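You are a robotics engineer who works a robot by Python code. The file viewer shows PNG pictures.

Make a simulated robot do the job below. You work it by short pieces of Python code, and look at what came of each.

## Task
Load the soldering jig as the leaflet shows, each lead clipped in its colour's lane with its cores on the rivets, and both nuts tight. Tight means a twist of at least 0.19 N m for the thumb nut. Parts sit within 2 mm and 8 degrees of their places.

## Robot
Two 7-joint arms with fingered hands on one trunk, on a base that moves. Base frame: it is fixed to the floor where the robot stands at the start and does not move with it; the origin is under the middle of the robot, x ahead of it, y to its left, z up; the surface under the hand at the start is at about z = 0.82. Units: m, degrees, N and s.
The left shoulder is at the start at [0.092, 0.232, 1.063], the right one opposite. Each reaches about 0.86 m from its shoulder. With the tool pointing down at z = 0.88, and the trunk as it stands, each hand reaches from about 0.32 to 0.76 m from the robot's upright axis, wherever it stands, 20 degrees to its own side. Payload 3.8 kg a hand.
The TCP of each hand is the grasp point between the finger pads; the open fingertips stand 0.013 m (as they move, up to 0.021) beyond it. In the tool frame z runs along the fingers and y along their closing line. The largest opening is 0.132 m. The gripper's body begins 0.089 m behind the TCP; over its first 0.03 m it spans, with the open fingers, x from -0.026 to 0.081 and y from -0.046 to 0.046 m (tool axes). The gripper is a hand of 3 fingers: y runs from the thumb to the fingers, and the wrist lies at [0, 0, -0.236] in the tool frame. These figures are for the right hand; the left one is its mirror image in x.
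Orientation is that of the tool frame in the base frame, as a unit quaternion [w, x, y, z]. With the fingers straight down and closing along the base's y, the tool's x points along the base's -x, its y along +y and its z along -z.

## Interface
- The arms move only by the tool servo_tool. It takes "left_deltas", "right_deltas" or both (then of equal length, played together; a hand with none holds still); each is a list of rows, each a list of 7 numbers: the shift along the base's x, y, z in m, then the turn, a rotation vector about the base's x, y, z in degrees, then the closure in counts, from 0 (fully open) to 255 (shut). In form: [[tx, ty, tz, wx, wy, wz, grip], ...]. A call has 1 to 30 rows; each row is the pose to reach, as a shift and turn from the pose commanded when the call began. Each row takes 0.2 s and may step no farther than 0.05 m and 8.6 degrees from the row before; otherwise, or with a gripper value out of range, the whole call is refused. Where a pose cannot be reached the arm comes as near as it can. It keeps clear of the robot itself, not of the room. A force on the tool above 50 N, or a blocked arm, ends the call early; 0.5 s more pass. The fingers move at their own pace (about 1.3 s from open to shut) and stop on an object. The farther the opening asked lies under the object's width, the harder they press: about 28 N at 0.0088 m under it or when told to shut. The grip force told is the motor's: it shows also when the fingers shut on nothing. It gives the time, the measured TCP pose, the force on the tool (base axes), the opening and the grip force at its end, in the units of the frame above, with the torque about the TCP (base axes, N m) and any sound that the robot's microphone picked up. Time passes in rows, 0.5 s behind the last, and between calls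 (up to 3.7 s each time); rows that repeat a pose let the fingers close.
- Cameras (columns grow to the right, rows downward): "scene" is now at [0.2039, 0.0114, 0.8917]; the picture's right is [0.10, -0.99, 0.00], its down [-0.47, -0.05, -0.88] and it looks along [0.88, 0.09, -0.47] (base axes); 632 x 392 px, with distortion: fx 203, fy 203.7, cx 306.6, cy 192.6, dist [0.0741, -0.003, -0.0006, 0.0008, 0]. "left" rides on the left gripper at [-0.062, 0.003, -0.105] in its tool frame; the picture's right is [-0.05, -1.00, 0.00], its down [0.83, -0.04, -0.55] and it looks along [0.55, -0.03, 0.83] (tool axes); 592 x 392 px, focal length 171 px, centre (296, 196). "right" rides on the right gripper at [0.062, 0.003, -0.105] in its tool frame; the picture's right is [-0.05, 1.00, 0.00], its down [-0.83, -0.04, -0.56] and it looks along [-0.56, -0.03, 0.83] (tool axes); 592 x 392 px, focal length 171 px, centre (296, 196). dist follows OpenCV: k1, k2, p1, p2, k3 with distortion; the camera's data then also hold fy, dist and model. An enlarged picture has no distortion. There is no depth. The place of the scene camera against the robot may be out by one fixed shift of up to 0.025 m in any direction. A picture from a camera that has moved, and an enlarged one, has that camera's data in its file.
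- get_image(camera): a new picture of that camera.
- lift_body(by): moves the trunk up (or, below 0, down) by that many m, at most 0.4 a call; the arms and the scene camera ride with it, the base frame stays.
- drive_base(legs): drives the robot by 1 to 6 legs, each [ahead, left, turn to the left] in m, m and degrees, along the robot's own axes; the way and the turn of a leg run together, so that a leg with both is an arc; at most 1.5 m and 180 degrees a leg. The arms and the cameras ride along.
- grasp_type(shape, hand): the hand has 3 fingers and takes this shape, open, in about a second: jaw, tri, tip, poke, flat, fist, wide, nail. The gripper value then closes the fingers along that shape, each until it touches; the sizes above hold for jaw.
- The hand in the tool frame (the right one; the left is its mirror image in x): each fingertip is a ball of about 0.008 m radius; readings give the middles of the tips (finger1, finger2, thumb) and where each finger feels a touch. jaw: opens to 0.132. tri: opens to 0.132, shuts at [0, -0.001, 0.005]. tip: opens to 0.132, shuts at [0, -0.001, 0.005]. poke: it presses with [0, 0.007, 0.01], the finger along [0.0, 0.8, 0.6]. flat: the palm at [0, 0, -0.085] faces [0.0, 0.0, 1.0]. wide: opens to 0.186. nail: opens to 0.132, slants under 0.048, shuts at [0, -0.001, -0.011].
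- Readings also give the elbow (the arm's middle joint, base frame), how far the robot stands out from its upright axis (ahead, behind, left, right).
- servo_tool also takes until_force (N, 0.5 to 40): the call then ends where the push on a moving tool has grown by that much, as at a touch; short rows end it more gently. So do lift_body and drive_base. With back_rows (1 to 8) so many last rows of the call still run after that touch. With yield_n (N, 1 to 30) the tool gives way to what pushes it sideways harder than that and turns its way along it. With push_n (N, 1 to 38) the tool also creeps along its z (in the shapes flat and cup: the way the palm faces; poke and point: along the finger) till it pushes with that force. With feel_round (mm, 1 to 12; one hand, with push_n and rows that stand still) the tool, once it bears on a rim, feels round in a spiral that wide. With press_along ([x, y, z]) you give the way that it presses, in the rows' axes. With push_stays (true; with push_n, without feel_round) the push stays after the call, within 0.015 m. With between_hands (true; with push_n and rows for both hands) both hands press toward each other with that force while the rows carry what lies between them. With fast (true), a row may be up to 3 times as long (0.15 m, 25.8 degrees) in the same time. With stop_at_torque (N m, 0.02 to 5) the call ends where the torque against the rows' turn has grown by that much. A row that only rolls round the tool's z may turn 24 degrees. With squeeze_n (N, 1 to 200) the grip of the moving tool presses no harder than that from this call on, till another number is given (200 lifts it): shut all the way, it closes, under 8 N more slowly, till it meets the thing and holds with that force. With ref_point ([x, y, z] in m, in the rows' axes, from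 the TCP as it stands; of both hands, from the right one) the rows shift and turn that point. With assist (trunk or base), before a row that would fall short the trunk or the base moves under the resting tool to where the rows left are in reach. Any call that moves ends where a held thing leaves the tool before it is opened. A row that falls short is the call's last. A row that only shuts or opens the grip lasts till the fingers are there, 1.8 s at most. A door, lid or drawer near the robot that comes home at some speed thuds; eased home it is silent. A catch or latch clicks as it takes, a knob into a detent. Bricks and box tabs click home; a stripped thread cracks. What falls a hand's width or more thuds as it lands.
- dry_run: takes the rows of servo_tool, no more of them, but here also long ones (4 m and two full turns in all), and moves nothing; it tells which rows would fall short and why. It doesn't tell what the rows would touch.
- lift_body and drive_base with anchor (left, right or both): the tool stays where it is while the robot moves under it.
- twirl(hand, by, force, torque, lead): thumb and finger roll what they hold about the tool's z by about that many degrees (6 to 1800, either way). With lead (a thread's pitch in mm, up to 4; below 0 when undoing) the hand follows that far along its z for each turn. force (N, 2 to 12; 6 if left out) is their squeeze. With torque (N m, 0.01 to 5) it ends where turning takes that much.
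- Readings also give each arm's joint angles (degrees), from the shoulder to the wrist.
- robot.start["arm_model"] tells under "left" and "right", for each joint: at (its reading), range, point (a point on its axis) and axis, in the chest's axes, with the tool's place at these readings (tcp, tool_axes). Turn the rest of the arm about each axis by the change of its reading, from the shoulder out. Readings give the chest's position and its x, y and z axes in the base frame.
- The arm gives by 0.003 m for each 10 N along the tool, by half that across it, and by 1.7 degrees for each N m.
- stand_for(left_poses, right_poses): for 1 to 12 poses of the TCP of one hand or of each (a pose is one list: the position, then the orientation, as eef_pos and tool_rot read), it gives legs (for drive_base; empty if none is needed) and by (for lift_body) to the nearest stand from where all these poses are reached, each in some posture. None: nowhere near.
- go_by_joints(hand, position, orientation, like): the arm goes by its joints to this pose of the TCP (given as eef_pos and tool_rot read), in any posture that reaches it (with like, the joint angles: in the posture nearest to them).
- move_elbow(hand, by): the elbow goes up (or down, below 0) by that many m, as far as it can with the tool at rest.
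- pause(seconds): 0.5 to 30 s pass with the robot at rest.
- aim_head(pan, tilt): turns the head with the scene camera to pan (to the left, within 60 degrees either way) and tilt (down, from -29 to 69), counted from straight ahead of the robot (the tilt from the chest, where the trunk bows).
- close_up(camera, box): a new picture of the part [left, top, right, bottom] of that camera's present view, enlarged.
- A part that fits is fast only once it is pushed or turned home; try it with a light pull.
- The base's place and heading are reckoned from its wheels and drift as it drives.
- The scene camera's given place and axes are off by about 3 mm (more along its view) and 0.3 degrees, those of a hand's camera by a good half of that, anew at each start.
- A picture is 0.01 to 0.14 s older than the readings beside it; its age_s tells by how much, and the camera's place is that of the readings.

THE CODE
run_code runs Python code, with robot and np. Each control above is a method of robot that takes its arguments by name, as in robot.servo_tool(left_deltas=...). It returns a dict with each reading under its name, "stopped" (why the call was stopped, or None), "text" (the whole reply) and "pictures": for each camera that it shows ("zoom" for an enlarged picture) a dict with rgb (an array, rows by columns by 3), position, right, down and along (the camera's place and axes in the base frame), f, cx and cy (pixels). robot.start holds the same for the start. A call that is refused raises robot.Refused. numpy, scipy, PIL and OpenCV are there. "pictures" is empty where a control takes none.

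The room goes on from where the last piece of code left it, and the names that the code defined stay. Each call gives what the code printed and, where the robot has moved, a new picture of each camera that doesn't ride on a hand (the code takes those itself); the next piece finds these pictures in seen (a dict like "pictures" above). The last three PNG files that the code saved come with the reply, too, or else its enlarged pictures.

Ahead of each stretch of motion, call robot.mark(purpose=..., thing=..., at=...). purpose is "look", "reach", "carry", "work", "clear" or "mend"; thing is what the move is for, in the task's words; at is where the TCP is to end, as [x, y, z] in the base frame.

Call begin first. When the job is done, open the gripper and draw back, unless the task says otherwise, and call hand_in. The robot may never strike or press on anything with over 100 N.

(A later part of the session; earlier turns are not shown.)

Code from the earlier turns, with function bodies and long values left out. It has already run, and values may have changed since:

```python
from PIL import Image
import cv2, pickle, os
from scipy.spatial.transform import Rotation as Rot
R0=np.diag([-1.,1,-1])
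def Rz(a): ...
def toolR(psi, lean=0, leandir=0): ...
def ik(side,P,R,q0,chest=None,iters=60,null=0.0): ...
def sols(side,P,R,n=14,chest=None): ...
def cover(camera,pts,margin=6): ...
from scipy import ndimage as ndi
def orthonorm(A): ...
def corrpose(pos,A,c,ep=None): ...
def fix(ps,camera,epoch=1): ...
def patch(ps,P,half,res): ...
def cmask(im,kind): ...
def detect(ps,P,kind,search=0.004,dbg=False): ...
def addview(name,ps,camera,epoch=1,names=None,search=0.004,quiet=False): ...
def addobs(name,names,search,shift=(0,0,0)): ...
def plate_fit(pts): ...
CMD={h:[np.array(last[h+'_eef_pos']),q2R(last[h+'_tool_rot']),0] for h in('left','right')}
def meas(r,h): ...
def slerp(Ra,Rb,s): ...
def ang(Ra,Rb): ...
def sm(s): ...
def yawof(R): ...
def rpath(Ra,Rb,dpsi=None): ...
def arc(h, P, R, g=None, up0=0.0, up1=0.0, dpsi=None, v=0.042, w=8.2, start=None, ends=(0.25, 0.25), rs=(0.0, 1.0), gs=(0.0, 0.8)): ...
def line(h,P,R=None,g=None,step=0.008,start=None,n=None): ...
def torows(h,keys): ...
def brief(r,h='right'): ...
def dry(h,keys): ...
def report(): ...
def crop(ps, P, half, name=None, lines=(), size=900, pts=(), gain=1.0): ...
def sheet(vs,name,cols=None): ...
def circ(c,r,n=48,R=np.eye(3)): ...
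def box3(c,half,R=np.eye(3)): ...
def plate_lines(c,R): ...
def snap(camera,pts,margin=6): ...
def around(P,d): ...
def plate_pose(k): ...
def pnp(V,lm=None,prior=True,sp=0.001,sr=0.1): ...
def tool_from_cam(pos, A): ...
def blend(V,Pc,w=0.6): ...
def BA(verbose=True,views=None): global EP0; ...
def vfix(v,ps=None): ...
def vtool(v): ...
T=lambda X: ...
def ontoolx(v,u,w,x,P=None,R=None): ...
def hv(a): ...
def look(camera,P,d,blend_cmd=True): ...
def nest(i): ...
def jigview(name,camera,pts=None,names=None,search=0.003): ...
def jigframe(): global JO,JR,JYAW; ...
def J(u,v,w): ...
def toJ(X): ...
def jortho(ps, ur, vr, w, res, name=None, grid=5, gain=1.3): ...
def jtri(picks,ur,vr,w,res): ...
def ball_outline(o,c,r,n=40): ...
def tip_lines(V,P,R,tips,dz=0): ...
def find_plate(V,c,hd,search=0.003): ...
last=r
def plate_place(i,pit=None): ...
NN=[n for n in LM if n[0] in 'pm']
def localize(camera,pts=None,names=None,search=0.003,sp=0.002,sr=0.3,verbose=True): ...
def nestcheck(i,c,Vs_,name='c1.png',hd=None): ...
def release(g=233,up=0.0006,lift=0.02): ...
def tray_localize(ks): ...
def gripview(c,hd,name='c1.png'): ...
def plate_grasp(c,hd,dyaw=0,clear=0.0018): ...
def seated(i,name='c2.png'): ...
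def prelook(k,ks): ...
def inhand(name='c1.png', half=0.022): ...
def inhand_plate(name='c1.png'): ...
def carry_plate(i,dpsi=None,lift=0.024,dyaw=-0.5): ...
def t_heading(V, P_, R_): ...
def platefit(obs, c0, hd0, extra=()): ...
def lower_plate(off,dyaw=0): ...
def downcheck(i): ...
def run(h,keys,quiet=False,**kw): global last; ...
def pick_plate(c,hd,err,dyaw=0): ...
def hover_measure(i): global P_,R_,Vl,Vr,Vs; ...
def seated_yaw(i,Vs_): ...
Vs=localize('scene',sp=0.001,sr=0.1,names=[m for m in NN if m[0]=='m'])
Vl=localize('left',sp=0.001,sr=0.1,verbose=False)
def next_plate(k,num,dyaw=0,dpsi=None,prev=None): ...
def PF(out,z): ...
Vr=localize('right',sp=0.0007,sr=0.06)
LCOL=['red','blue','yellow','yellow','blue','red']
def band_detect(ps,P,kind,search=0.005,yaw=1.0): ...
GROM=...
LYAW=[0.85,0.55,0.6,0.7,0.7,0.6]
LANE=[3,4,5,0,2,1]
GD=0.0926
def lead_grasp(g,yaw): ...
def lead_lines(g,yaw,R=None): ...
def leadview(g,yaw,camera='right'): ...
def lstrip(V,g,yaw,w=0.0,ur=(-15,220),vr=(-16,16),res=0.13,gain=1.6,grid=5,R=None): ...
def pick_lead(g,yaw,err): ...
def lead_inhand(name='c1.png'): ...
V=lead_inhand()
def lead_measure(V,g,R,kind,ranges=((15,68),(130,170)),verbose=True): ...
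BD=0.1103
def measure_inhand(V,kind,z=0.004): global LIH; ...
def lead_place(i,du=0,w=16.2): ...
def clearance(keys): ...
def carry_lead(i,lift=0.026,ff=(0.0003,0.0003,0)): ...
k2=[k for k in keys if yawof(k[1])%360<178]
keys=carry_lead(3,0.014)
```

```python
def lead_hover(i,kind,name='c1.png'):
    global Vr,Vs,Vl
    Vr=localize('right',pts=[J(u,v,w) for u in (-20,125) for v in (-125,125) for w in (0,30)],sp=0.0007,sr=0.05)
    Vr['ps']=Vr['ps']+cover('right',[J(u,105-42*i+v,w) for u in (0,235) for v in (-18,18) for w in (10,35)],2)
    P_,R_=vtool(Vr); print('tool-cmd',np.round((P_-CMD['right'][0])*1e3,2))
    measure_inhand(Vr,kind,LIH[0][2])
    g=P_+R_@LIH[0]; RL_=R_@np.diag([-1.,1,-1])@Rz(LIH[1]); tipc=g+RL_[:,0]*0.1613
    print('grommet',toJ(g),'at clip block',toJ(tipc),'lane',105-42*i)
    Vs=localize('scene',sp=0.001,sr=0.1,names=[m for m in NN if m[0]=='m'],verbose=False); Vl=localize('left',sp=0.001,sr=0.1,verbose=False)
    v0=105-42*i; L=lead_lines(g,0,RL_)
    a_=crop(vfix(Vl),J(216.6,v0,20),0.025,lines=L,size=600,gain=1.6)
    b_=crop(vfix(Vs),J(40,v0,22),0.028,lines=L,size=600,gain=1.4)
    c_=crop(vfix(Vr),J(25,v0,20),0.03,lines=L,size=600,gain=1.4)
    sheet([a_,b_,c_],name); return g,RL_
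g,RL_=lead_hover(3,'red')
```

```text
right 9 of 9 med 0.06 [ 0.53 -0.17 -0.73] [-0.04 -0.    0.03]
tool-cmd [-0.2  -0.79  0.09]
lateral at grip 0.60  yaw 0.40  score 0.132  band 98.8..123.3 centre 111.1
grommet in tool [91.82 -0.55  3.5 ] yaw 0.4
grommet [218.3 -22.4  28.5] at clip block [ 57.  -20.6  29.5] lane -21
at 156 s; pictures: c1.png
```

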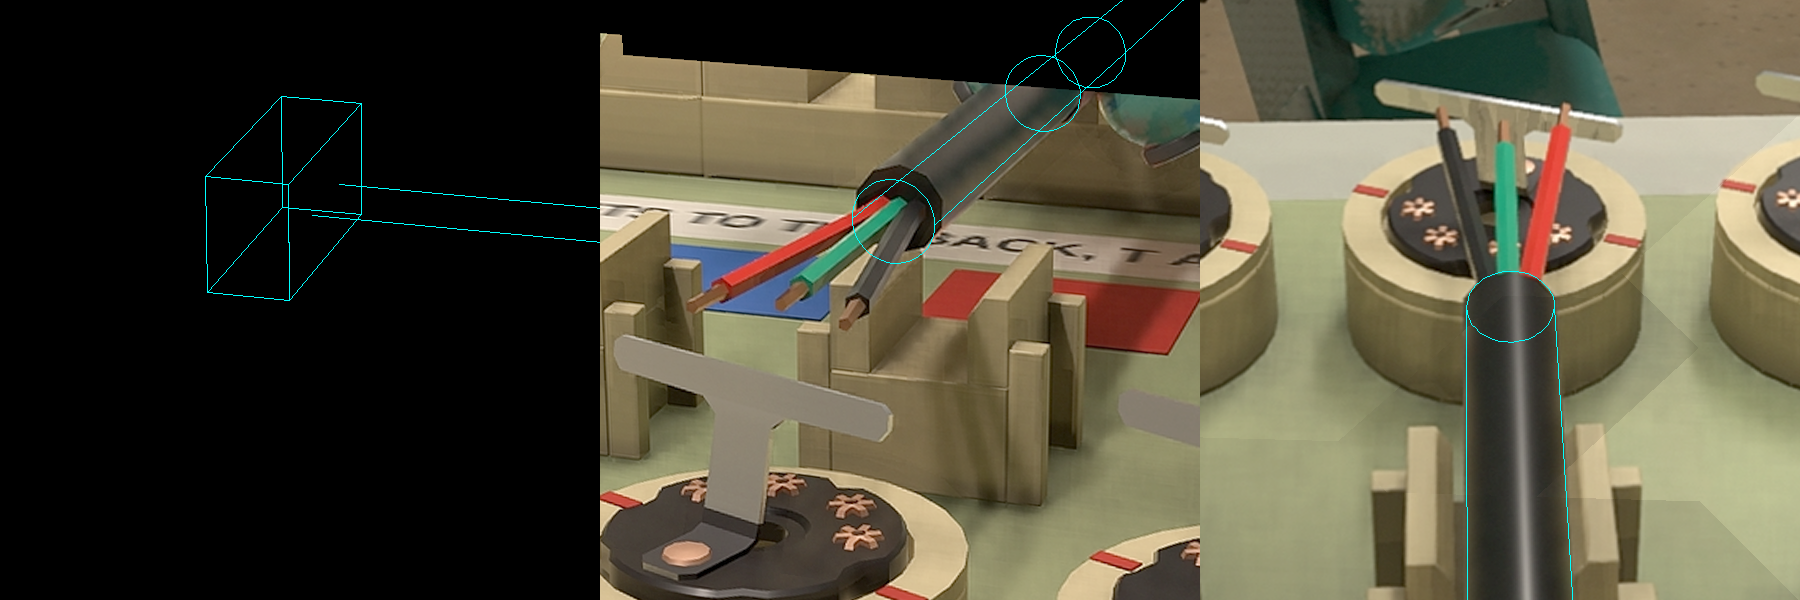

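```python
def pocket_lines(v0):
    return [(box3(J(u,v0+s*10.5,15.2),[0.002,0.0035,0.0035],JR),(255,255,0)) for u in (209.6,223.6) for s in(-1,1)]
def grommet_view(i,g,RL_,size=(900,500)):
    v0=105-42*i; Vl['ps']=look('left',J(216.6,v0,22),0.03)['ps']
    return crop(vfix(Vl),J(216.6,v0,22),0.03,lines=lead_lines(g,0,RL_)[:1]+pocket_lines(v0)[1::2],size=size,gain=1.8)
sheet([grommet_view(3,g,RL_),crop(vfix(Vr),J(205,-21,22),0.03,lines=lead_lines(g,0,RL_)[:1],size=(900,500),gain=1.6)],'c1.png')
```

```text
at 156 s; pictures: c1.png
```

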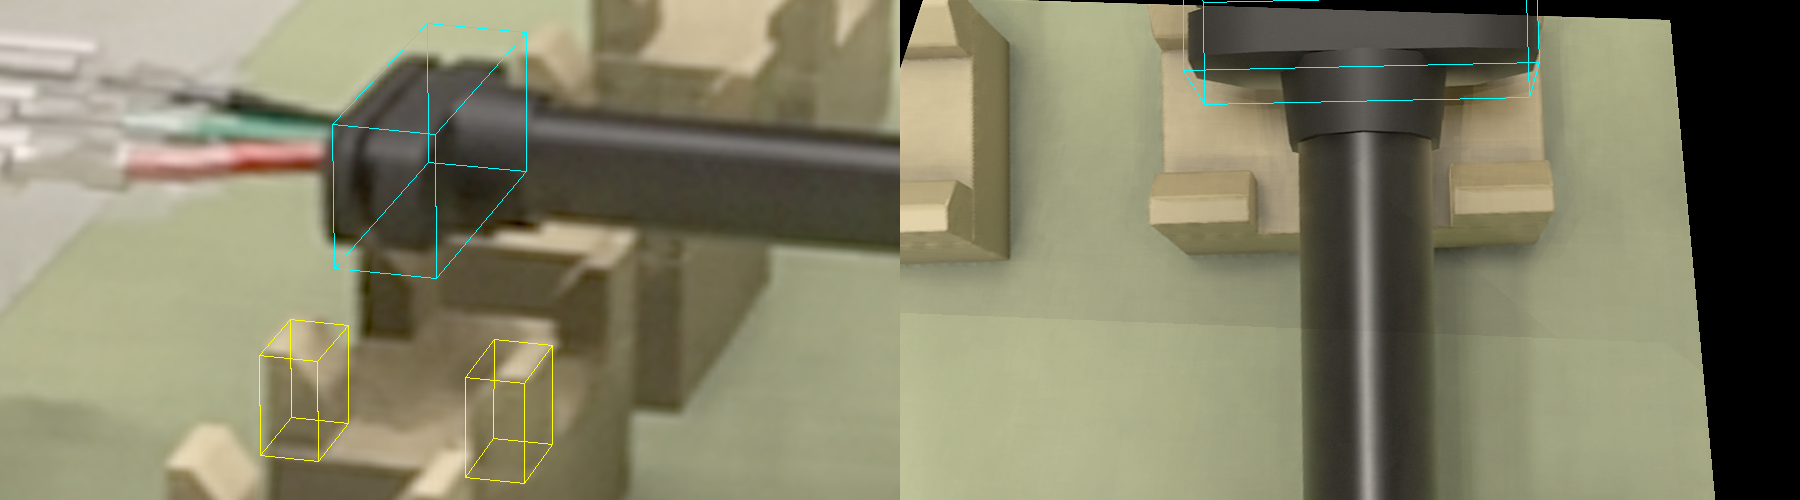

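```python
def lower_lead(i,du_bias=0.0):
    P_,R_=vtool(Vr); Pc,Rc,_=CMD['right']
    keys=[]
    for du,w in ((1.5,27),(0.5,24.5),(0,22),(0,19.5),(0,17.5),(0,16),(0,14.8)):
        Pd,Rd=lead_place(i,du+du_bias,w); keys.append((Pc+Pd-P_,Rz(yawof(Rd@R_.T@R0))@slerp(Rc,Rd@R_.T@Rc,0.0),255))
        keys[-1]=(keys[-1][0],Rd@R_.T@Rc,255)
    return run('right',keys,until_force=3)
r=lower_lead(3,-0.3)
```

```text
t 157.2 stop: None | pos [0.3656 0.0852 0.8506] err mm [0.4 0.3 0.2] rot err [-0.   0.2 -0.2] F [-0.3, 0.3, 2.1] M [-0.01, 0.02, 0.03] w 0.0033 gf 7.7
   tips [[0.0118, 0.0099, 0.0057], [-0.0126, 0.0106, 0.0047], [-0.0004, -0.0108, 0.0045]] q [120.3, 56.7, -78.8, 106.3, -81.6, 86.8, 4.8]
   > right_touch: [[0.0124, 0.0051, 0.0037], [-0.0117, 0.0048, 0.0047], [0.0004, -0.0035, 0.0031]]
   > right joints allow a turn about the tool's z of: [170.0, -170.0]
at 157 s; pictures: scene
```

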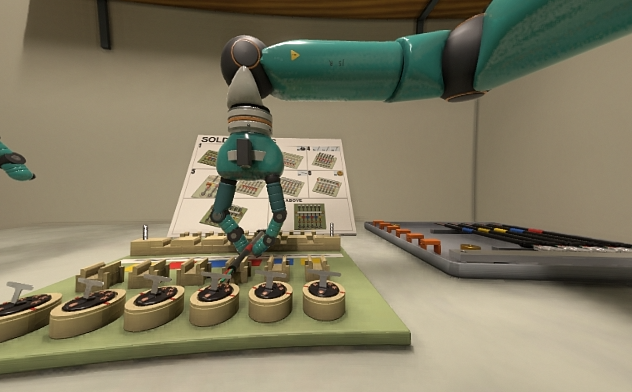

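```python
def lead_down(i,name='c1.png'):
    v0=105-42*i; Vr=localize('right',pts=[J(u,v,w) for u in (-20,125) for v in (-125,125) for w in (0,30)],sp=0.0007,sr=0.05,verbose=False)
    P_,R_=vtool(Vr); g=P_+R_@LIH[0]; RL_=R_@np.diag([-1.,1,-1])@Rz(LIH[1]); print('grommet',toJ(g),'at clip block',toJ(g+RL_[:,0]*0.1613),'lane',v0)
    g0=J(216.6,v0,16.2); L=lead_lines(g0,JYAW+180); Vl['ps']=look('left',J(216.6,v0,18),0.03)['ps']; Vs=look('scene',J(30,v0,18),0.035)
    sheet([crop(vfix(Vl),J(216.6,v0,18),0.022,lines=L[:1],size=600,gain=1.8),crop(vfix(Vs),J(30,v0,20),0.028,lines=L[-1:],size=600,gain=1.4),crop(vfix(Vr),J(22,v0,16),0.028,size=600,gain=1.4)],name)
lead_down(3)
```

```text
grommet [216.1 -20.3  16.3] at clip block [ 54.8 -21.1  15.9] lane -21
at 157 s; pictures: c1.png
```

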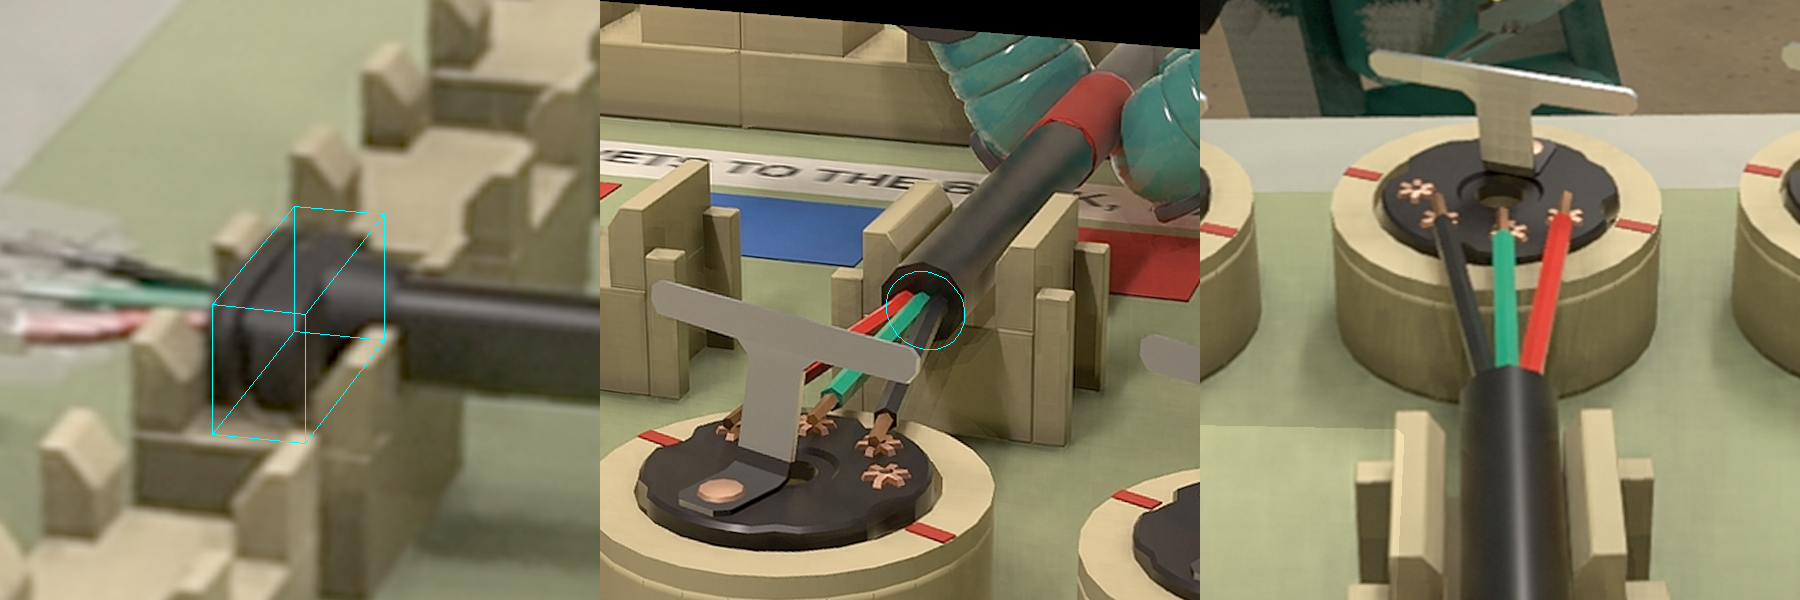

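```python
def lead_grasp(g,yaw):
    R=toolR(yaw); return g+hv(yaw)*GD+[0,0,0.0032]-R[:,1]*(-0.0002),R
def next_lead(j):
    keys=release(g=224,up=0.0,lift=0.022)
    robot.mark(purpose="clear", thing=LCOL[j-1]+" lead", at=keys[-1][0].tolist())
    r=run('right',keys,quiet=True)
    Pg,Rg=lead_grasp(GROM[j],LYAW[j]+0.2)
    robot.mark(purpose="reach", thing=LCOL[j]+" lead", at=Pg.tolist())
    keys=arc('right',Pg+[0,0,0.04],Rg,up0=0.06,up1=0.06,ends=(0.5,0.5),w=8.4,dpsi=yawof(Rg)-yawof(CMD['right'][1])%360); keys+=line('right',Pg+[0,0,0.032],start=keys[-1],n=1); print(len(keys))
    return run('right',keys)
r=next_lead(1)
```

```text
25
t 164.6 stop: None | pos [ 0.5158 -0.352   0.8727] err mm [-0.6  0.8 -0.5] rot err [-0.1 -0.3 -0.1] F [-1.2, 0.7, 0.8] M [-0.01, 0.0, 0.0] w 0.015 gf 0.1
   tips [[0.012, 0.0168, 0.0059], [-0.0126, 0.0164, 0.0057], [0.0002, -0.018, 0.0041]] q [110.6, 106.0, -85.3, 84.8, -74.9, 85.6, 113.0]
   > right joints allow a turn about the tool's z of: [50.0, -280.0]
at 165 s; pictures: scene
```

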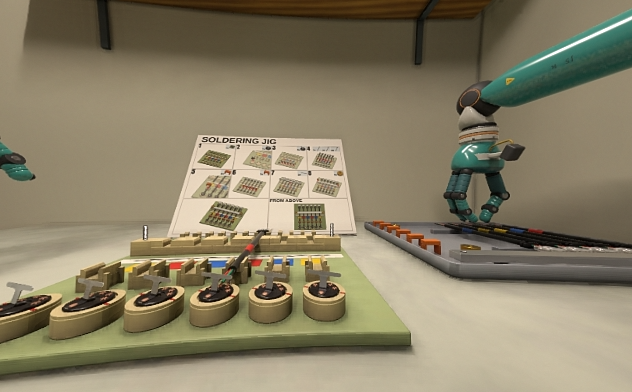

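```python
def lead_seated(i):
    v0=105-42*i; L=lead_lines(J(216.6,v0,16.2),JYAW+180); Vl=localize('left',sp=0.001,sr=0.1,verbose=False); Vl['ps']=look('left',J(216.6,v0,18),0.03)['ps']; Vs=look('scene',J(30,v0,18),0.035)
    return [crop(vfix(Vl),J(216.6,v0,18),0.022,lines=L[:1],size=500,gain=1.8),crop(vfix(Vs),J(25,v0,18),0.026,lines=L[-1:],size=500,gain=1.4)]
def lead_prelook(j):
    g,yaw=GROM[j],LYAW[j]; V=leadview(g,yaw); P_,R_=vtool(V); err=P_-CMD['right'][0]; print('tool-cmd',np.round(err*1e3,2),'yaw err',round(yawof(R_)-yawof(CMD['right'][1]),2))
    lat,yw,bc=lead_measure(V,g,Rz(yaw),LCOL[j],ranges=((15,90),(130,170)))
    g2=g+hv(yaw)*(bc-BD)+hv(yaw+90)*(lat-np.tan(np.radians(yw))*GD); y2=yaw+yw
    Vs2=look('scene',P_-[0,0,0.02],0.035)
    cs=crop(vfix(Vs2),P_-[0,0,0.022],0.045,lines=lead_lines(g2,y2)+tip_lines(Vs2,P_,R_,last['right_fingertips']),size=(808,500),gain=1.4)['im']
    a_=lstrip(V,g2,y2,4.4)[0]; S=Image.new('RGB',(1808,500+a_.size[1])); S.paste(a_,(0,0)); S.paste(cs,(0,a_.size[1]))
    for k,v in enumerate(lead_seated(LANE[j-1])): S.paste(v['im'],(808+500*k,a_.size[1]))
    S.save('c1.png'); return g2,y2-(yawof(R_)-yawof(CMD['right'][1])),err
g2,y2,err=lead_prelook(1)
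```

```text
tool-cmd [-0.26  0.14  1.01] yaw err -0.06
lateral at grip -0.15  yaw 0.56  score 0.144  band 99.1..123.3 centre 111.2
at 165 s; pictures: c1.png
```

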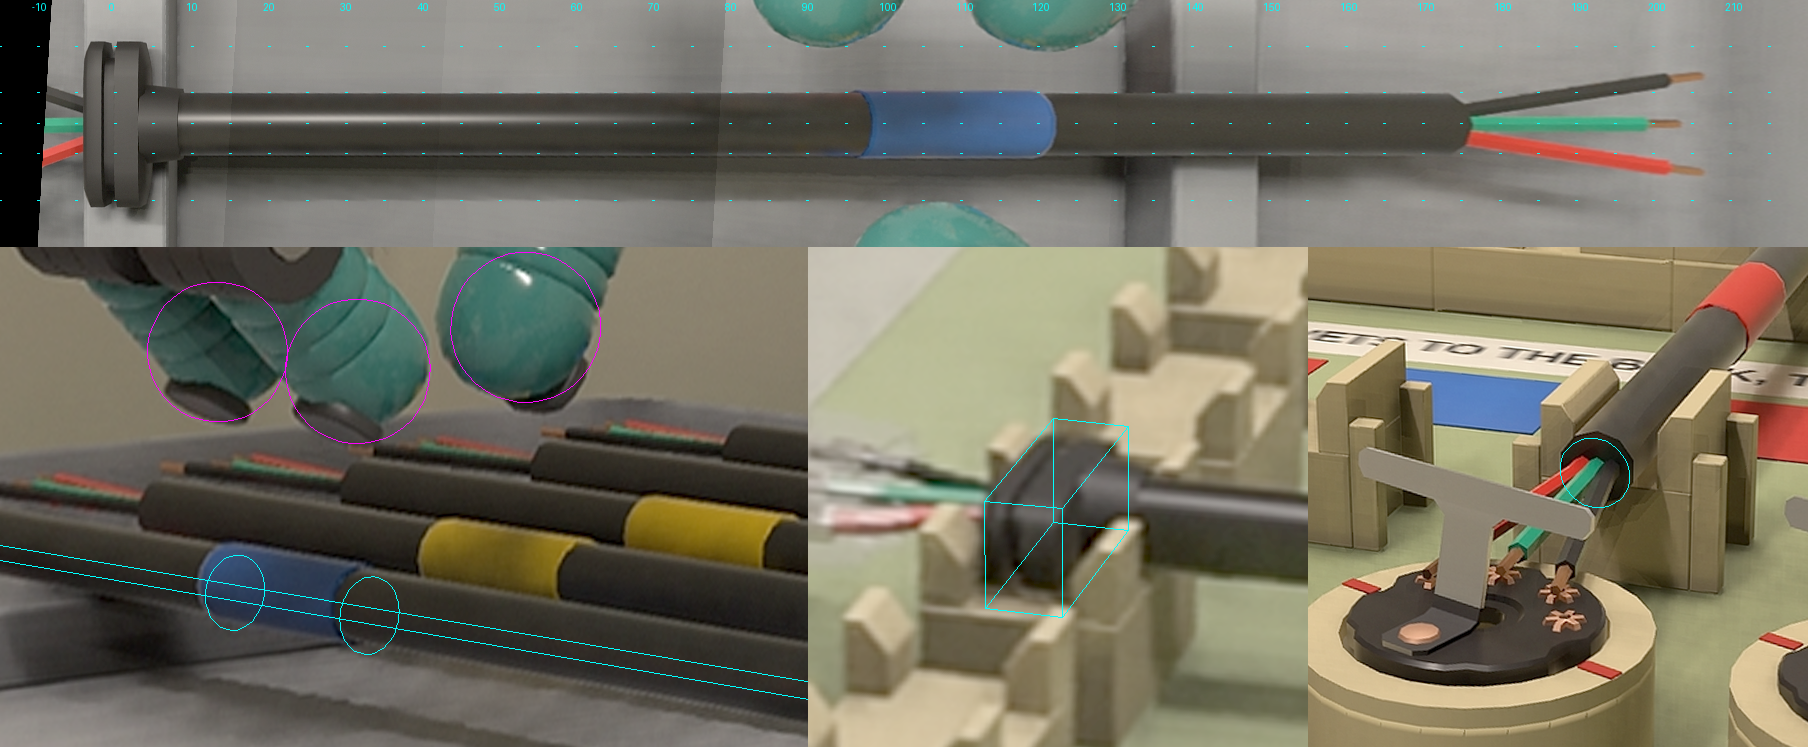

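```python
def pick_lead(g,yaw,err):
    Pg,Rg=lead_grasp(g,yaw); Pg=Pg-err
    keys=line('right',Pg+[0,0,0.014],Rg,n=1); keys+=line('right',Pg,Rg,start=keys[-1],n=3)
    keys+=[(Pg,Rg,255)]*2
    return run('right',keys,squeeze_n=8)
r=pick_lead(g2,y2,err)
```

```text
t 166.9 stop: None | pos [ 0.5173 -0.3522  0.84  ] err mm [-0.3  1.1 -0.2] rot err [ 0.  -0.2 -0.4] F [-0.1, -0.3, -0.2] M [-0.03, -0.01, -0.01] w 0.0054 gf 7.9
   tips [[0.0118, 0.0103, 0.0052], [-0.012, 0.0109, 0.0059], [-0.0007, -0.01, 0.0036]] q [106.8, 105.2, -86.9, 85.3, -74.6, 80.0, 112.7]
   > left_mean force: [-0.03, -0.38, 0.21]
   > right_mean force: [-0.32, -0.08, 0.15]
   > right_touch: [[0.011, 0.0038, 0.0023], [-0.0125, 0.0053, 0.0017], [-0.0001, -0.0043, 0.0016]]
   > right joints allow a turn about the tool's z of: [60.0, -280.0]
at 167 s; pictures: scene
```

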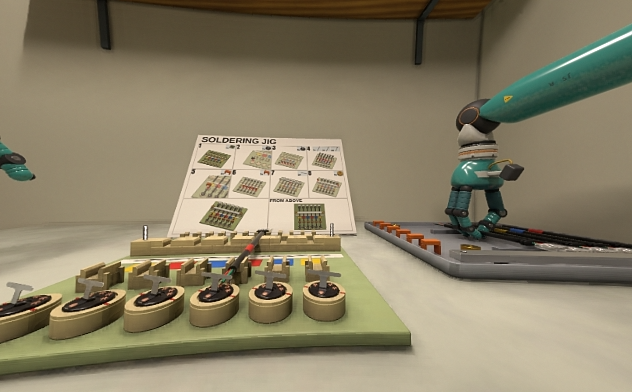

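```python
def grip_check(j):
    Pc,Rc,_=CMD['right']; V=leadview(Pc+Rc@[GD,-0.0005,0.0035],yawof(Rc)); measure_inhand(V,LCOL[j],0.0035)
    P_,R_=vtool(V); g=P_+R_@LIH[0]; RL_=R_@np.diag([-1.,1,-1])@Rz(LIH[1])
    lstrip(V,g,0,4.4,R=RL_)[0].save('c1.png')
grip_check(1)
```

```text
lateral at grip 0.85  yaw 1.12  score 0.131  band 100.1..124.4 centre 112.2
grommet in tool [90.65 -1.46  3.5 ] yaw 1.12
at 167 s; pictures: c1.png
```

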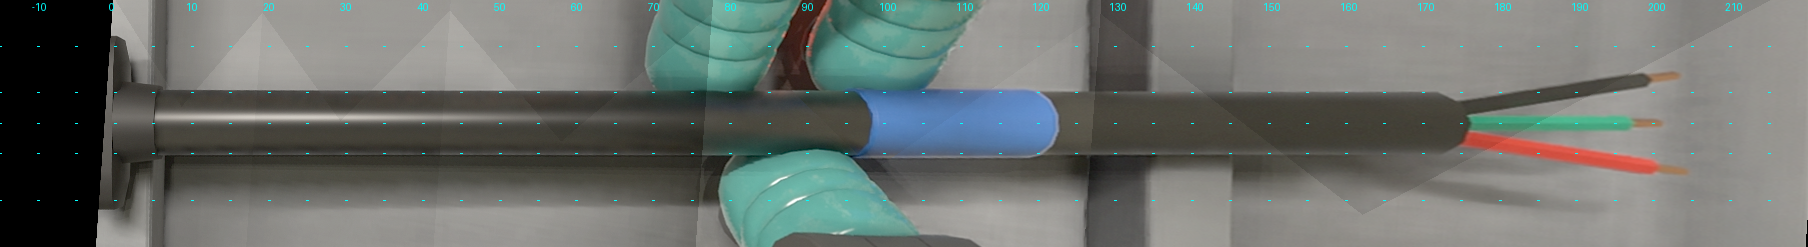

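```python
Pc,Rc,_=CMD['right']; P1=Pc+[0,0,0.0014]
robot.mark(purpose="mend", thing="grip on the blue lead", at=P1.tolist())
r=run('right',[(Pc,Rc,232),(P1,Rc,232)])
```

```text
t 168.2 stop: None | pos [ 0.5173 -0.3539  0.844 ] err mm [-0.3 -0.6  2.4] rot err [ 0.  -0.2 -0.4] F [-1.1, -0.2, 0.0] M [-0.01, 0.03, 0.0] w 0.0119 gf 0.0
   tips [[0.0123, 0.0134, 0.0046], [-0.0121, 0.0141, 0.0053], [-0.0006, -0.0142, 0.0038]] q [106.9, 105.2, -86.8, 85.3, -74.6, 80.2, 112.7]
   > right joints allow a turn about the tool's z of: [60.0, -280.0]
at 168 s; pictures: scene
```

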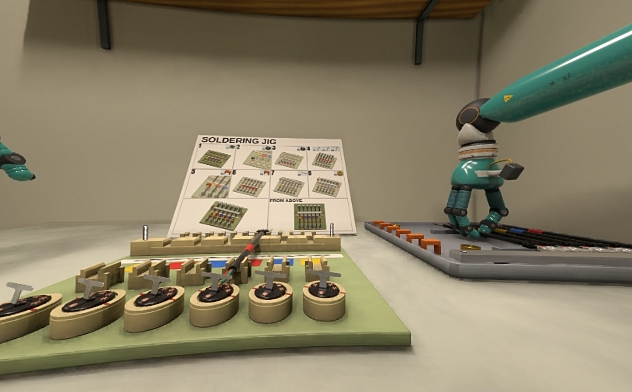

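```python
def lead_pose(V,kind,show=True,z0=0.0042):
    # grommet centre in the tool frame, yaw, pitch, height at the grip; from the boss, the band and the green core
    P_,R_=vtool(V); g=P_+R_@[GD,-0.0005,z0]; RL_=R_@np.diag([-1.,1,-1])
    lat,yw,bc=lead_measure(V,g,RL_,kind,verbose=False); y=lambda u:lat*1e3+np.tan(np.radians(yw))*(u-GD*1e3)
    o=lstrip(V,g,0,4.4,(185,212),(y(195)-0.4,y(195)+0.4),0.05,R=RL_)[1].astype(float); s=((o[...,1]-o[...,0])/(o[...,1]+o[...,0]+1)).mean(1); us=212-np.arange(len(s))*0.05
    ge=us[np.argmax(s>np.percentile(s,90)/2)]
    o=lstrip(V,g,0,4.4,(5,13),(y(8)-3,y(8)+3),0.05,R=RL_)[1].astype(float).mean(2); us=13-np.arange(o.shape[0])*0.05
    pr=ndi.gaussian_filter1d(np.log(o+5),2,axis=0,order=1); be=us[np.argmax(np.abs(pr).mean(1)[6:-6])+6]
    c=(vfix(V)[0]['position']-g)@RL_*1e3; A_=[];b_=[]
    for app,ref,w in ((be,8.3,1),(bc*1e3,110.45,1),(ge,199.0,0.6)):
        k=(app-c[0])/(c[2]-4.4); A_.append([w,w*k,w*k*(ref-92.6)]); b_.append(w*(app-ref))
    s_,d_,p_=np.linalg.solve(A_,b_)
    s2,d2=np.linalg.lstsq(np.array(A_)[:,:2],b_,rcond=None)[0]
    print('boss %.1f band %.1f green %.1f | lateral %.2f yaw %.2f | shift %.2f, axis at tool z %.2f, pitch %.2f (level fit: %.2f, %.2f)'%(be,bc*1e3,ge,lat*1e3,yw,s_,z0*1e3-d_,np.degrees(p_),s2,z0*1e3-d2))
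    if show: lstrip(V,g,0,4.4,R=RL_)[0].save('c1.png')
    return dict(s=s_*1e-3,z=z0-d_*1e-3,p=np.degrees(p_),lat=lat,yaw=yw,zl=z0-d2*1e-3,sl=s2*1e-3)
def handview(): Pc,Rc,_=CMD['right']; return leadview(Pc+Rc@[GD,-0.0005,0.0035],yawof(Rc))
m=lead_pose(handview(),'blue')
```

```text
boss 7.6 band 110.3 green 186.0 | lateral 0.30 yaw 2.00 | shift 0.90, axis at tool z 3.92, pitch -5.14 (level fit: -0.05, 8.95)
at 168 s; pictures: c1.png
```

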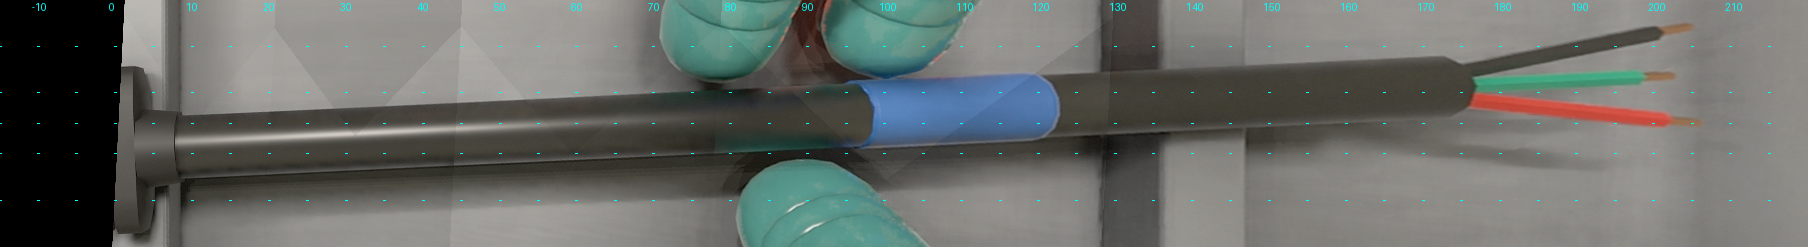

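```python
r=run('right',[(P1,Rc,255)]*2,squeeze_n=7)
robot.mark(purpose="carry", thing="blue lead to the blue lane", at=J(124,105-42*4,20).tolist())
r=run('right',line('right',P1+[0,0,0.012],n=3))
```

```text
t 169.3 stop: None | pos [ 0.5173 -0.3541  0.844 ] err mm [-0.3 -0.8  2.4] rot err [ 0.  -0.2 -0.4] F [1.0, -0.5, 0.2] M [0.01, -0.01, -0.03] w 0.0076 gf 6.9
   tips [[0.0121, 0.0108, 0.0055], [-0.0119, 0.0096, 0.0051], [-0.0001, -0.011, 0.0033]] q [106.9, 105.3, -86.8, 85.3, -74.6, 80.2, 112.7]
   > left_mean force: [0.02, 0.08, 0.03]
   > right_mean force: [-0.02, 0.05, 0.12]
   > right_touch: [[0.0111, 0.004, 0.0025], [-0.0123, 0.0044, 0.0024], [-0.0003, -0.0036, 0.0029]]
   > right joints allow a turn about the tool's z of: [60.0, -280.0]
t 170.2 stop: None | pos [ 0.5181 -0.3538  0.854 ] err mm [ 0.5 -0.5  0.4] rot err [ 0.  -0.3 -0.4] F [0.0, 0.0, 0.0] M [-0.01, -0.03, 0.02] w 0.0076 gf 7.0
   tips [[0.0121, 0.0108, 0.0055], [-0.0119, 0.0096, 0.0051], [-0.0001, -0.011, 0.0033]] q [107.7, 105.6, -85.7, 85.1, -74.7, 82.2, 112.7]
   > right_touch: [[0.0115, 0.0046, 0.0029], [-0.0121, 0.0048, 0.003], [-0.0004, -0.0044, 0.0028]]
   > right joints allow a turn about the tool's z of: [60.0, -280.0]
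at 170 s; pictures: scene
```

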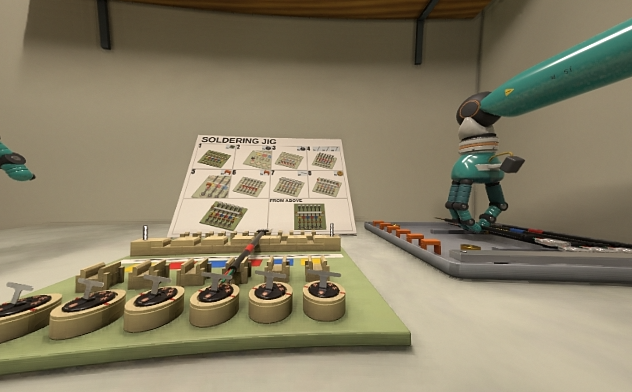

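```python
V=handview(); m=lead_pose(V,'blue')
```

```text
boss 7.6 band 111.5 green 203.0 | lateral -0.00 yaw 0.52 | shift -0.48, axis at tool z 2.39, pitch 0.47 (level fit: -0.41, 1.87)
at 170 s; pictures: c1.png
```

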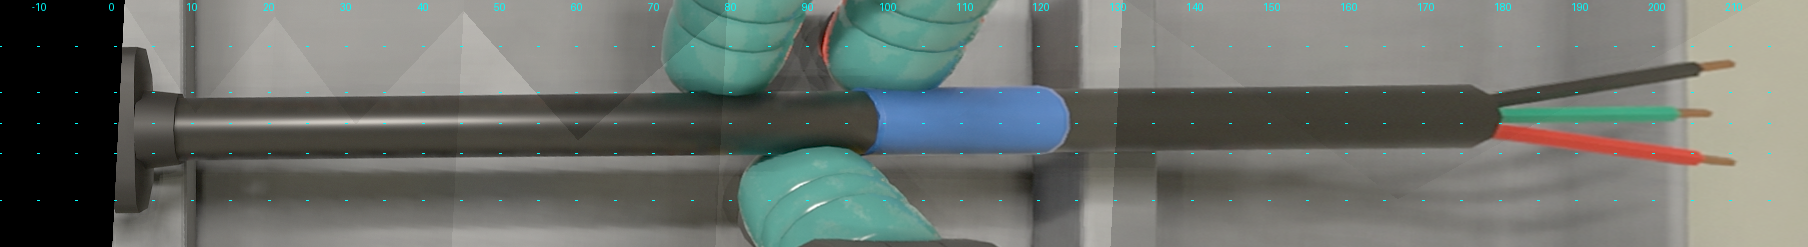

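```python
def set_LIH(m):
    global LIH,LR
    LR=np.diag([-1.,1,-1])@Rz(m['yaw'])@Rot.from_euler('y',-m['p'],degrees=True).as_matrix()   # lead axes in the tool frame
    LIH=(np.array([-m['s'],-0.0005+m['lat'],m['z']])-LR[:,0]*GD,m['yaw'])
def lead_place(i,du=0,w=16.2):
    R=Rz(JYAW+180)@LR.T; return J(216.6+du,105-42*i,w)-R@LIH[0],R
def lead_hover(i,kind,name='c1.png'):
    global Vr,Vs,Vl
    Vr=localize('right',pts=[J(u,v,w) for u in (-20,125) for v in (-125,125) for w in (0,30)],sp=0.0007,sr=0.05)
    Vr['ps']=Vr['ps']+cover('right',[J(u,105-42*i+v,w) for u in (0,235) for v in (-18,18) for w in (10,35)],2)
    P_,R_=vtool(Vr); print('tool-cmd',np.round((P_-CMD['right'][0])*1e3,2))
    set_LIH(lead_pose(Vr,kind,False))
    g=P_+R_@LIH[0]; RL_=R_@LR; tipc=g+RL_[:,0]*0.1613
    print('grommet',toJ(g),'at clip block',toJ(tipc),'lane',105-42*i)
    v0=105-42*i; L=lead_lines(g,0,RL_); Vs=look('scene',J(40,v0,25),0.035); Vl=localize('left',sp=0.001,sr=0.1,verbose=False)
    sheet([grommet_view(i,g,RL_,(600,500)),crop(vfix(Vs),J(40,v0,24),0.028,lines=L,size=(600,500),gain=1.4),crop(vfix(Vr),J(25,v0,20),0.03,lines=L,size=(600,500),gain=1.4)],name); return g,RL_
set_LIH(m)
keys=carry_lead(4,0.014,ff=(0.0003,0.0008,0))
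r=run('right',keys,squeeze_n=6)
```

```text
29
clear of wall, leaflet, studs [0.214 0.042 0.039]
t 176.5 stop: None | pos [0.3674 0.0421 0.8643] err mm [-0.1 -0.2  0.7] rot err [ 0.1  0.5 -0.2] F [-0.5, 0.7, -1.7] M [0.01, -0.02, 0.01] w 0.0062 gf 5.7
   tips [[0.0121, 0.0108, 0.0055], [-0.0119, 0.0113, 0.0047], [0.0, -0.0118, 0.0041]] q [120.9, 64.9, -78.8, 112.2, -79.5, 86.8, 3.5]
   > right_touch: [[0.0116, 0.0038, 0.0048], [-0.012, 0.0045, 0.0026], [-0.0004, -0.0035, 0.0026]]
   > right joints allow a turn about the tool's z of: [170.0, -170.0]
at 176 s; pictures: scene
```

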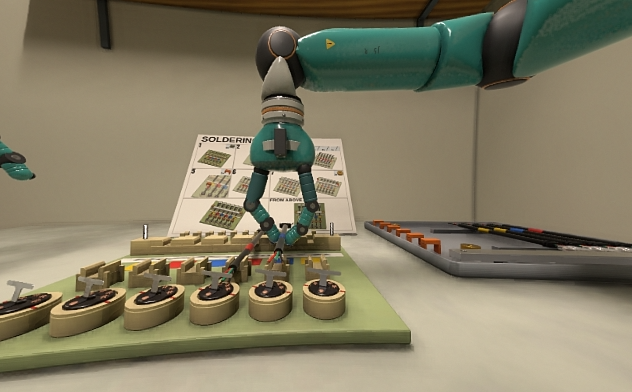

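```python
g,RL_=lead_hover(4,'blue')
```

```text
right 11 of 11 med 0.06 [ 1.15  0.07 -0.47] [-0.05 -0.04  0.02]
tool-cmd [-0.53 -1.35  0.88]
boss 7.9 band 111.6 green 204.4 | lateral -0.05 yaw 1.52 | shift -0.32, axis at tool z 2.62, pitch 0.99 (level fit: -0.19, 1.53)
grommet [218.2 -62.4  28.2] at clip block [ 56.9 -64.3  30.7] lane -63
at 176 s; pictures: c1.png
```

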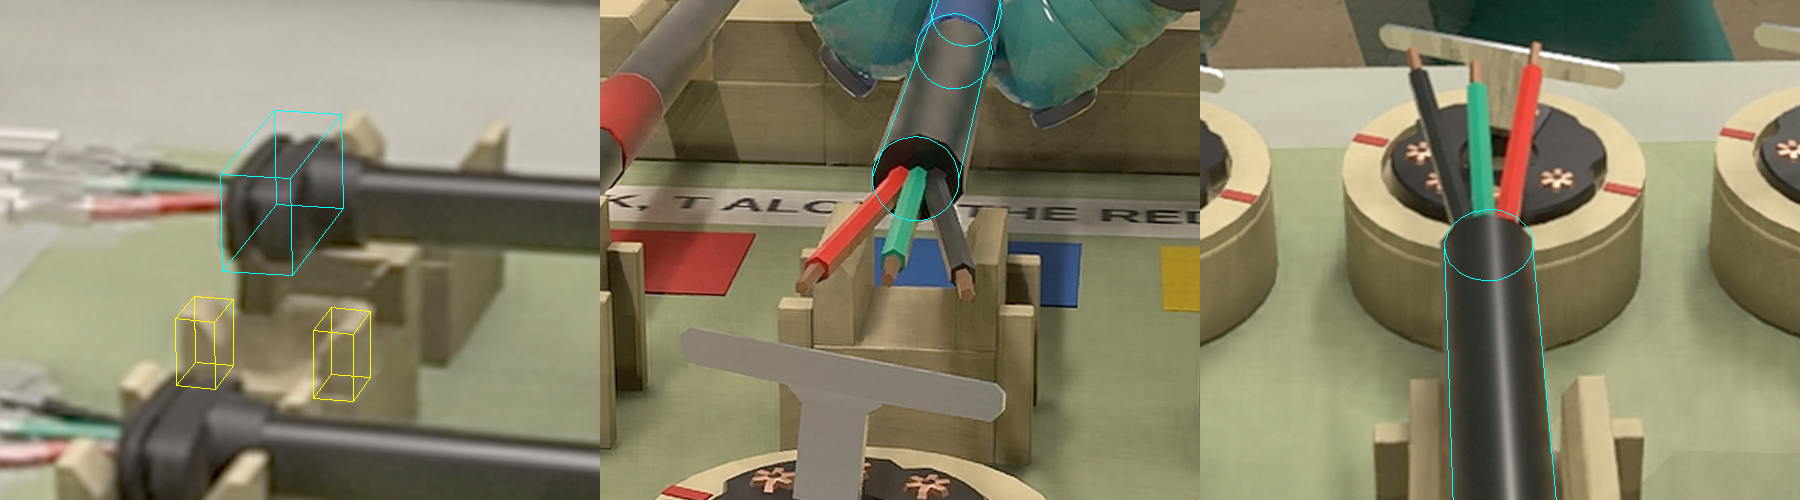

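```python
r=lower_lead(4,0.0)
```

```text
t 178.7 stop: stopped in row 7 (right hand): the force on the tool changed by as much as was asked; the commanded pose now lies on the row's line, as far along as the tool got | pos [0.3655 0.043  0.8499] err mm [-0.3  0.2  0. ] rot err [ 0.2  0.2 -0.1] F [0.4, 0.5, 1.2] M [-0.01, -0.01, 0.01] w 0.0062 gf 5.7
   tips [[0.0121, 0.0108, 0.0055], [-0.0115, 0.0096, 0.005], [0.0, -0.0118, 0.0041]] q [119.7, 64.5, -79.4, 113.5, -81.9, 85.6, 5.4]
   > right_touch: [[0.01, 0.0037, 0.003], [-0.0117, 0.0043, 0.0029], [0.0005, -0.0046, 0.0035]]
   > right joints allow a turn about the tool's z of: [170.0, -170.0]
   > stopped in row 7 (right hand): the force on the tool changed by as much as was asked; the commanded pose now lies on the row's line, as far along as the tool got
at 179 s; pictures: scene
```

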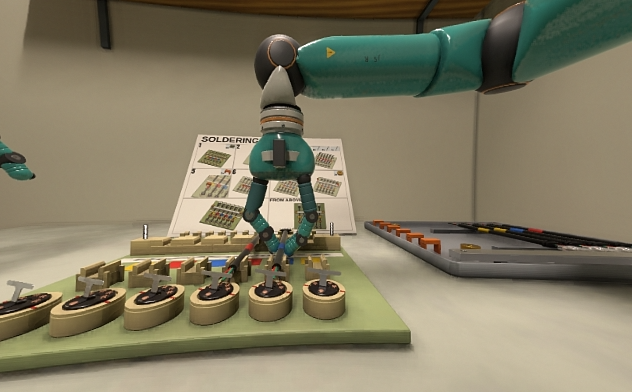

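```python
def lead_down(i,name='c1.png'):
    v0=105-42*i; Vr=localize('right',pts=[J(u,v,w) for u in (-20,125) for v in (-125,125) for w in (0,30)],sp=0.0007,sr=0.05,verbose=False)
    P_,R_=vtool(Vr); g=P_+R_@LIH[0]; RL_=R_@LR; print('grommet',toJ(g),'at clip block',toJ(g+RL_[:,0]*0.1613),'lane',v0)
    g0=J(216.6,v0,16.2); L=lead_lines(g0,JYAW+180); Vl['ps']=look('left',J(216.6,v0,18),0.03)['ps']; Vs=look('scene',J(30,v0,18),0.035)
    sheet([crop(vfix(Vl),J(216.6,v0,18),0.022,lines=L[:1],size=(600,450),gain=1.8),crop(vfix(Vs),J(30,v0,20),0.028,lines=L[-1:],size=(600,450),gain=1.4),crop(vfix(Vr),J(22,v0,16),0.028,size=(600,450),gain=1.4)],name)
lead_down(4)
```

```text
grommet [216.8 -62.8  16.5] at clip block [ 55.5 -63.2  16.3] lane -63
at 179 s; pictures: c1.png
```

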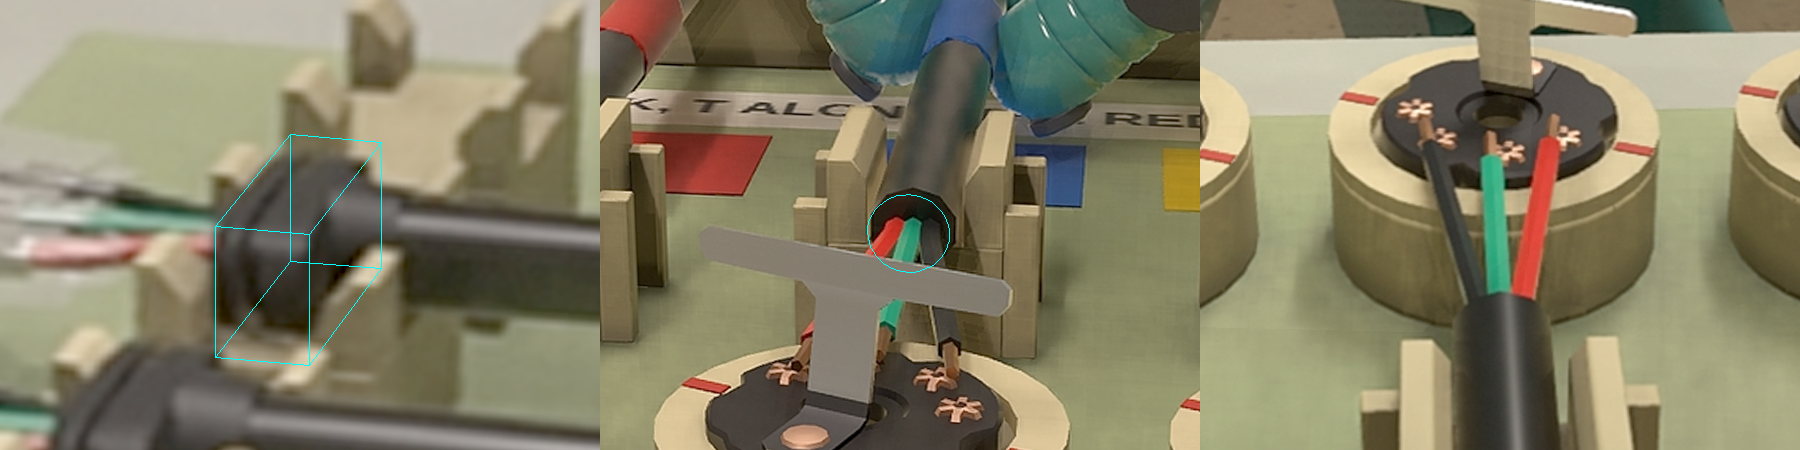

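```python
Pc,Rc,_=CMD['right']
r=run('right',[(Pc+JR@[0,0.0005,0.0002],Rz(-0.45)@Rc,255)])
lead_down(4)
```

```text
t 179.1 stop: None | pos [0.366  0.0439 0.8505] err mm [0.2 0.6 0.4] rot err [ 0.   0.4 -0.1] F [0.6, -1.0, 0.6] M [0.01, 0.01, 0.0] w 0.0062 gf 6.0
   tips [[0.0121, 0.0108, 0.0055], [-0.0121, 0.0114, 0.005], [0.0, -0.0118, 0.0041]] q [119.8, 64.4, -79.4, 113.4, -81.9, 85.7, 5.9]
   > right_touch: [[0.0106, 0.0036, 0.0029], [-0.0121, 0.005, 0.0037], [-0.0003, -0.0036, 0.0026]]
   > right joints allow a turn about the tool's z of: [170.0, -170.0]
grommet [216.8 -62.8  16.5] at clip block [ 55.5 -61.8  16.4] lane -63
at 179 s; pictures: scene, c1.png
```

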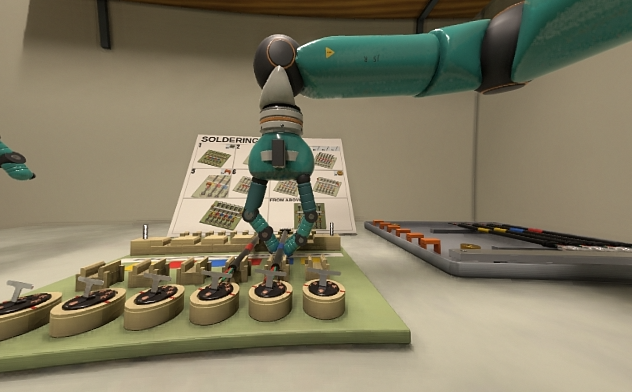

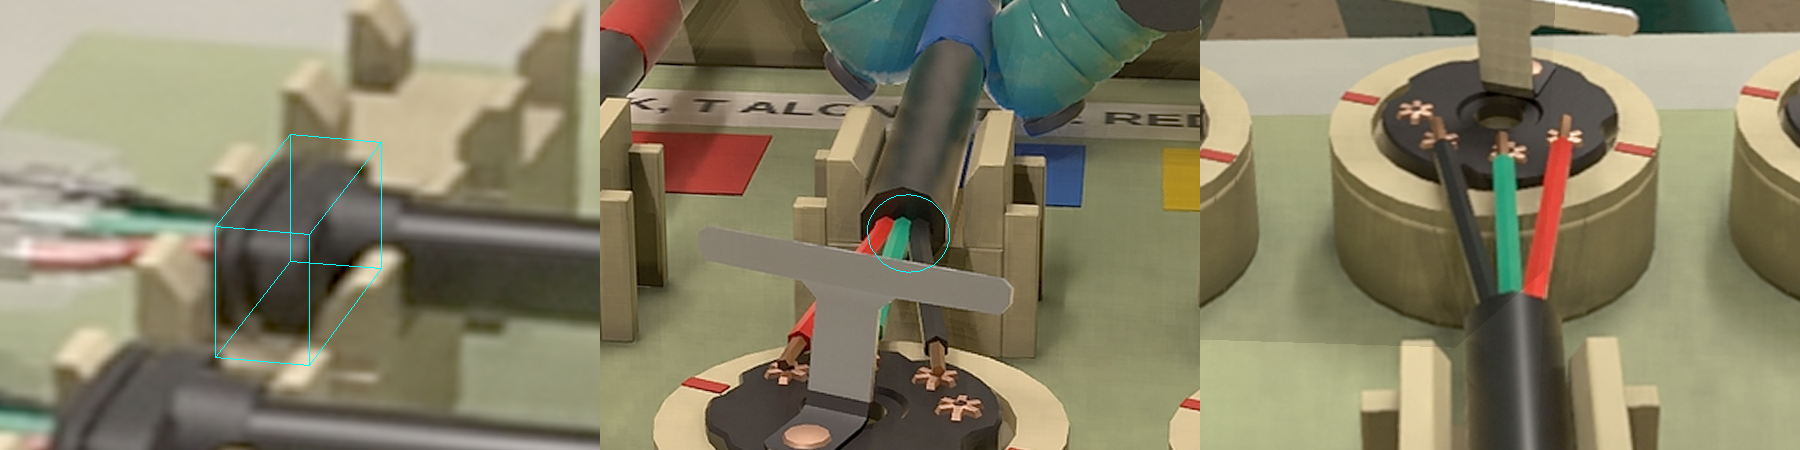

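```python
r=next_lead(2)
```

```text
25
t 186.5 stop: None | pos [ 0.5158 -0.3877  0.8728] err mm [-1.3 -1.3 -0.4] rot err [ 0.1 -0.3 -0.1] F [0.3, -0.5, -0.3] M [0.04, -0.02, -0.02] w 0.0161 gf 0.0
   tips [[0.0118, 0.0164, 0.005], [-0.0116, 0.0161, 0.0044], [0.0002, -0.0166, 0.0038]] q [106.4, 108.0, -82.5, 81.2, -74.0, 85.4, 107.1]
   > right joints allow a turn about the tool's z of: [60.0, -280.0]
at 187 s; pictures: scene
```

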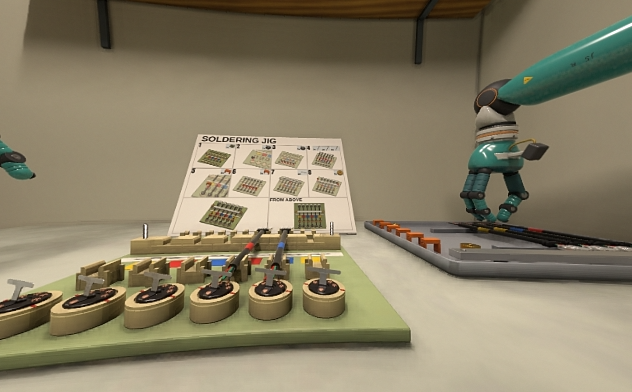

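```python
g2,y2,err=lead_prelook(2)
```

```text
tool-cmd [-0.26 -0.95  0.69] yaw err -0.27
lateral at grip -0.70  yaw 0.40  score 0.144  band 100.3..125.0 centre 112.7
at 187 s; pictures: c1.png
```

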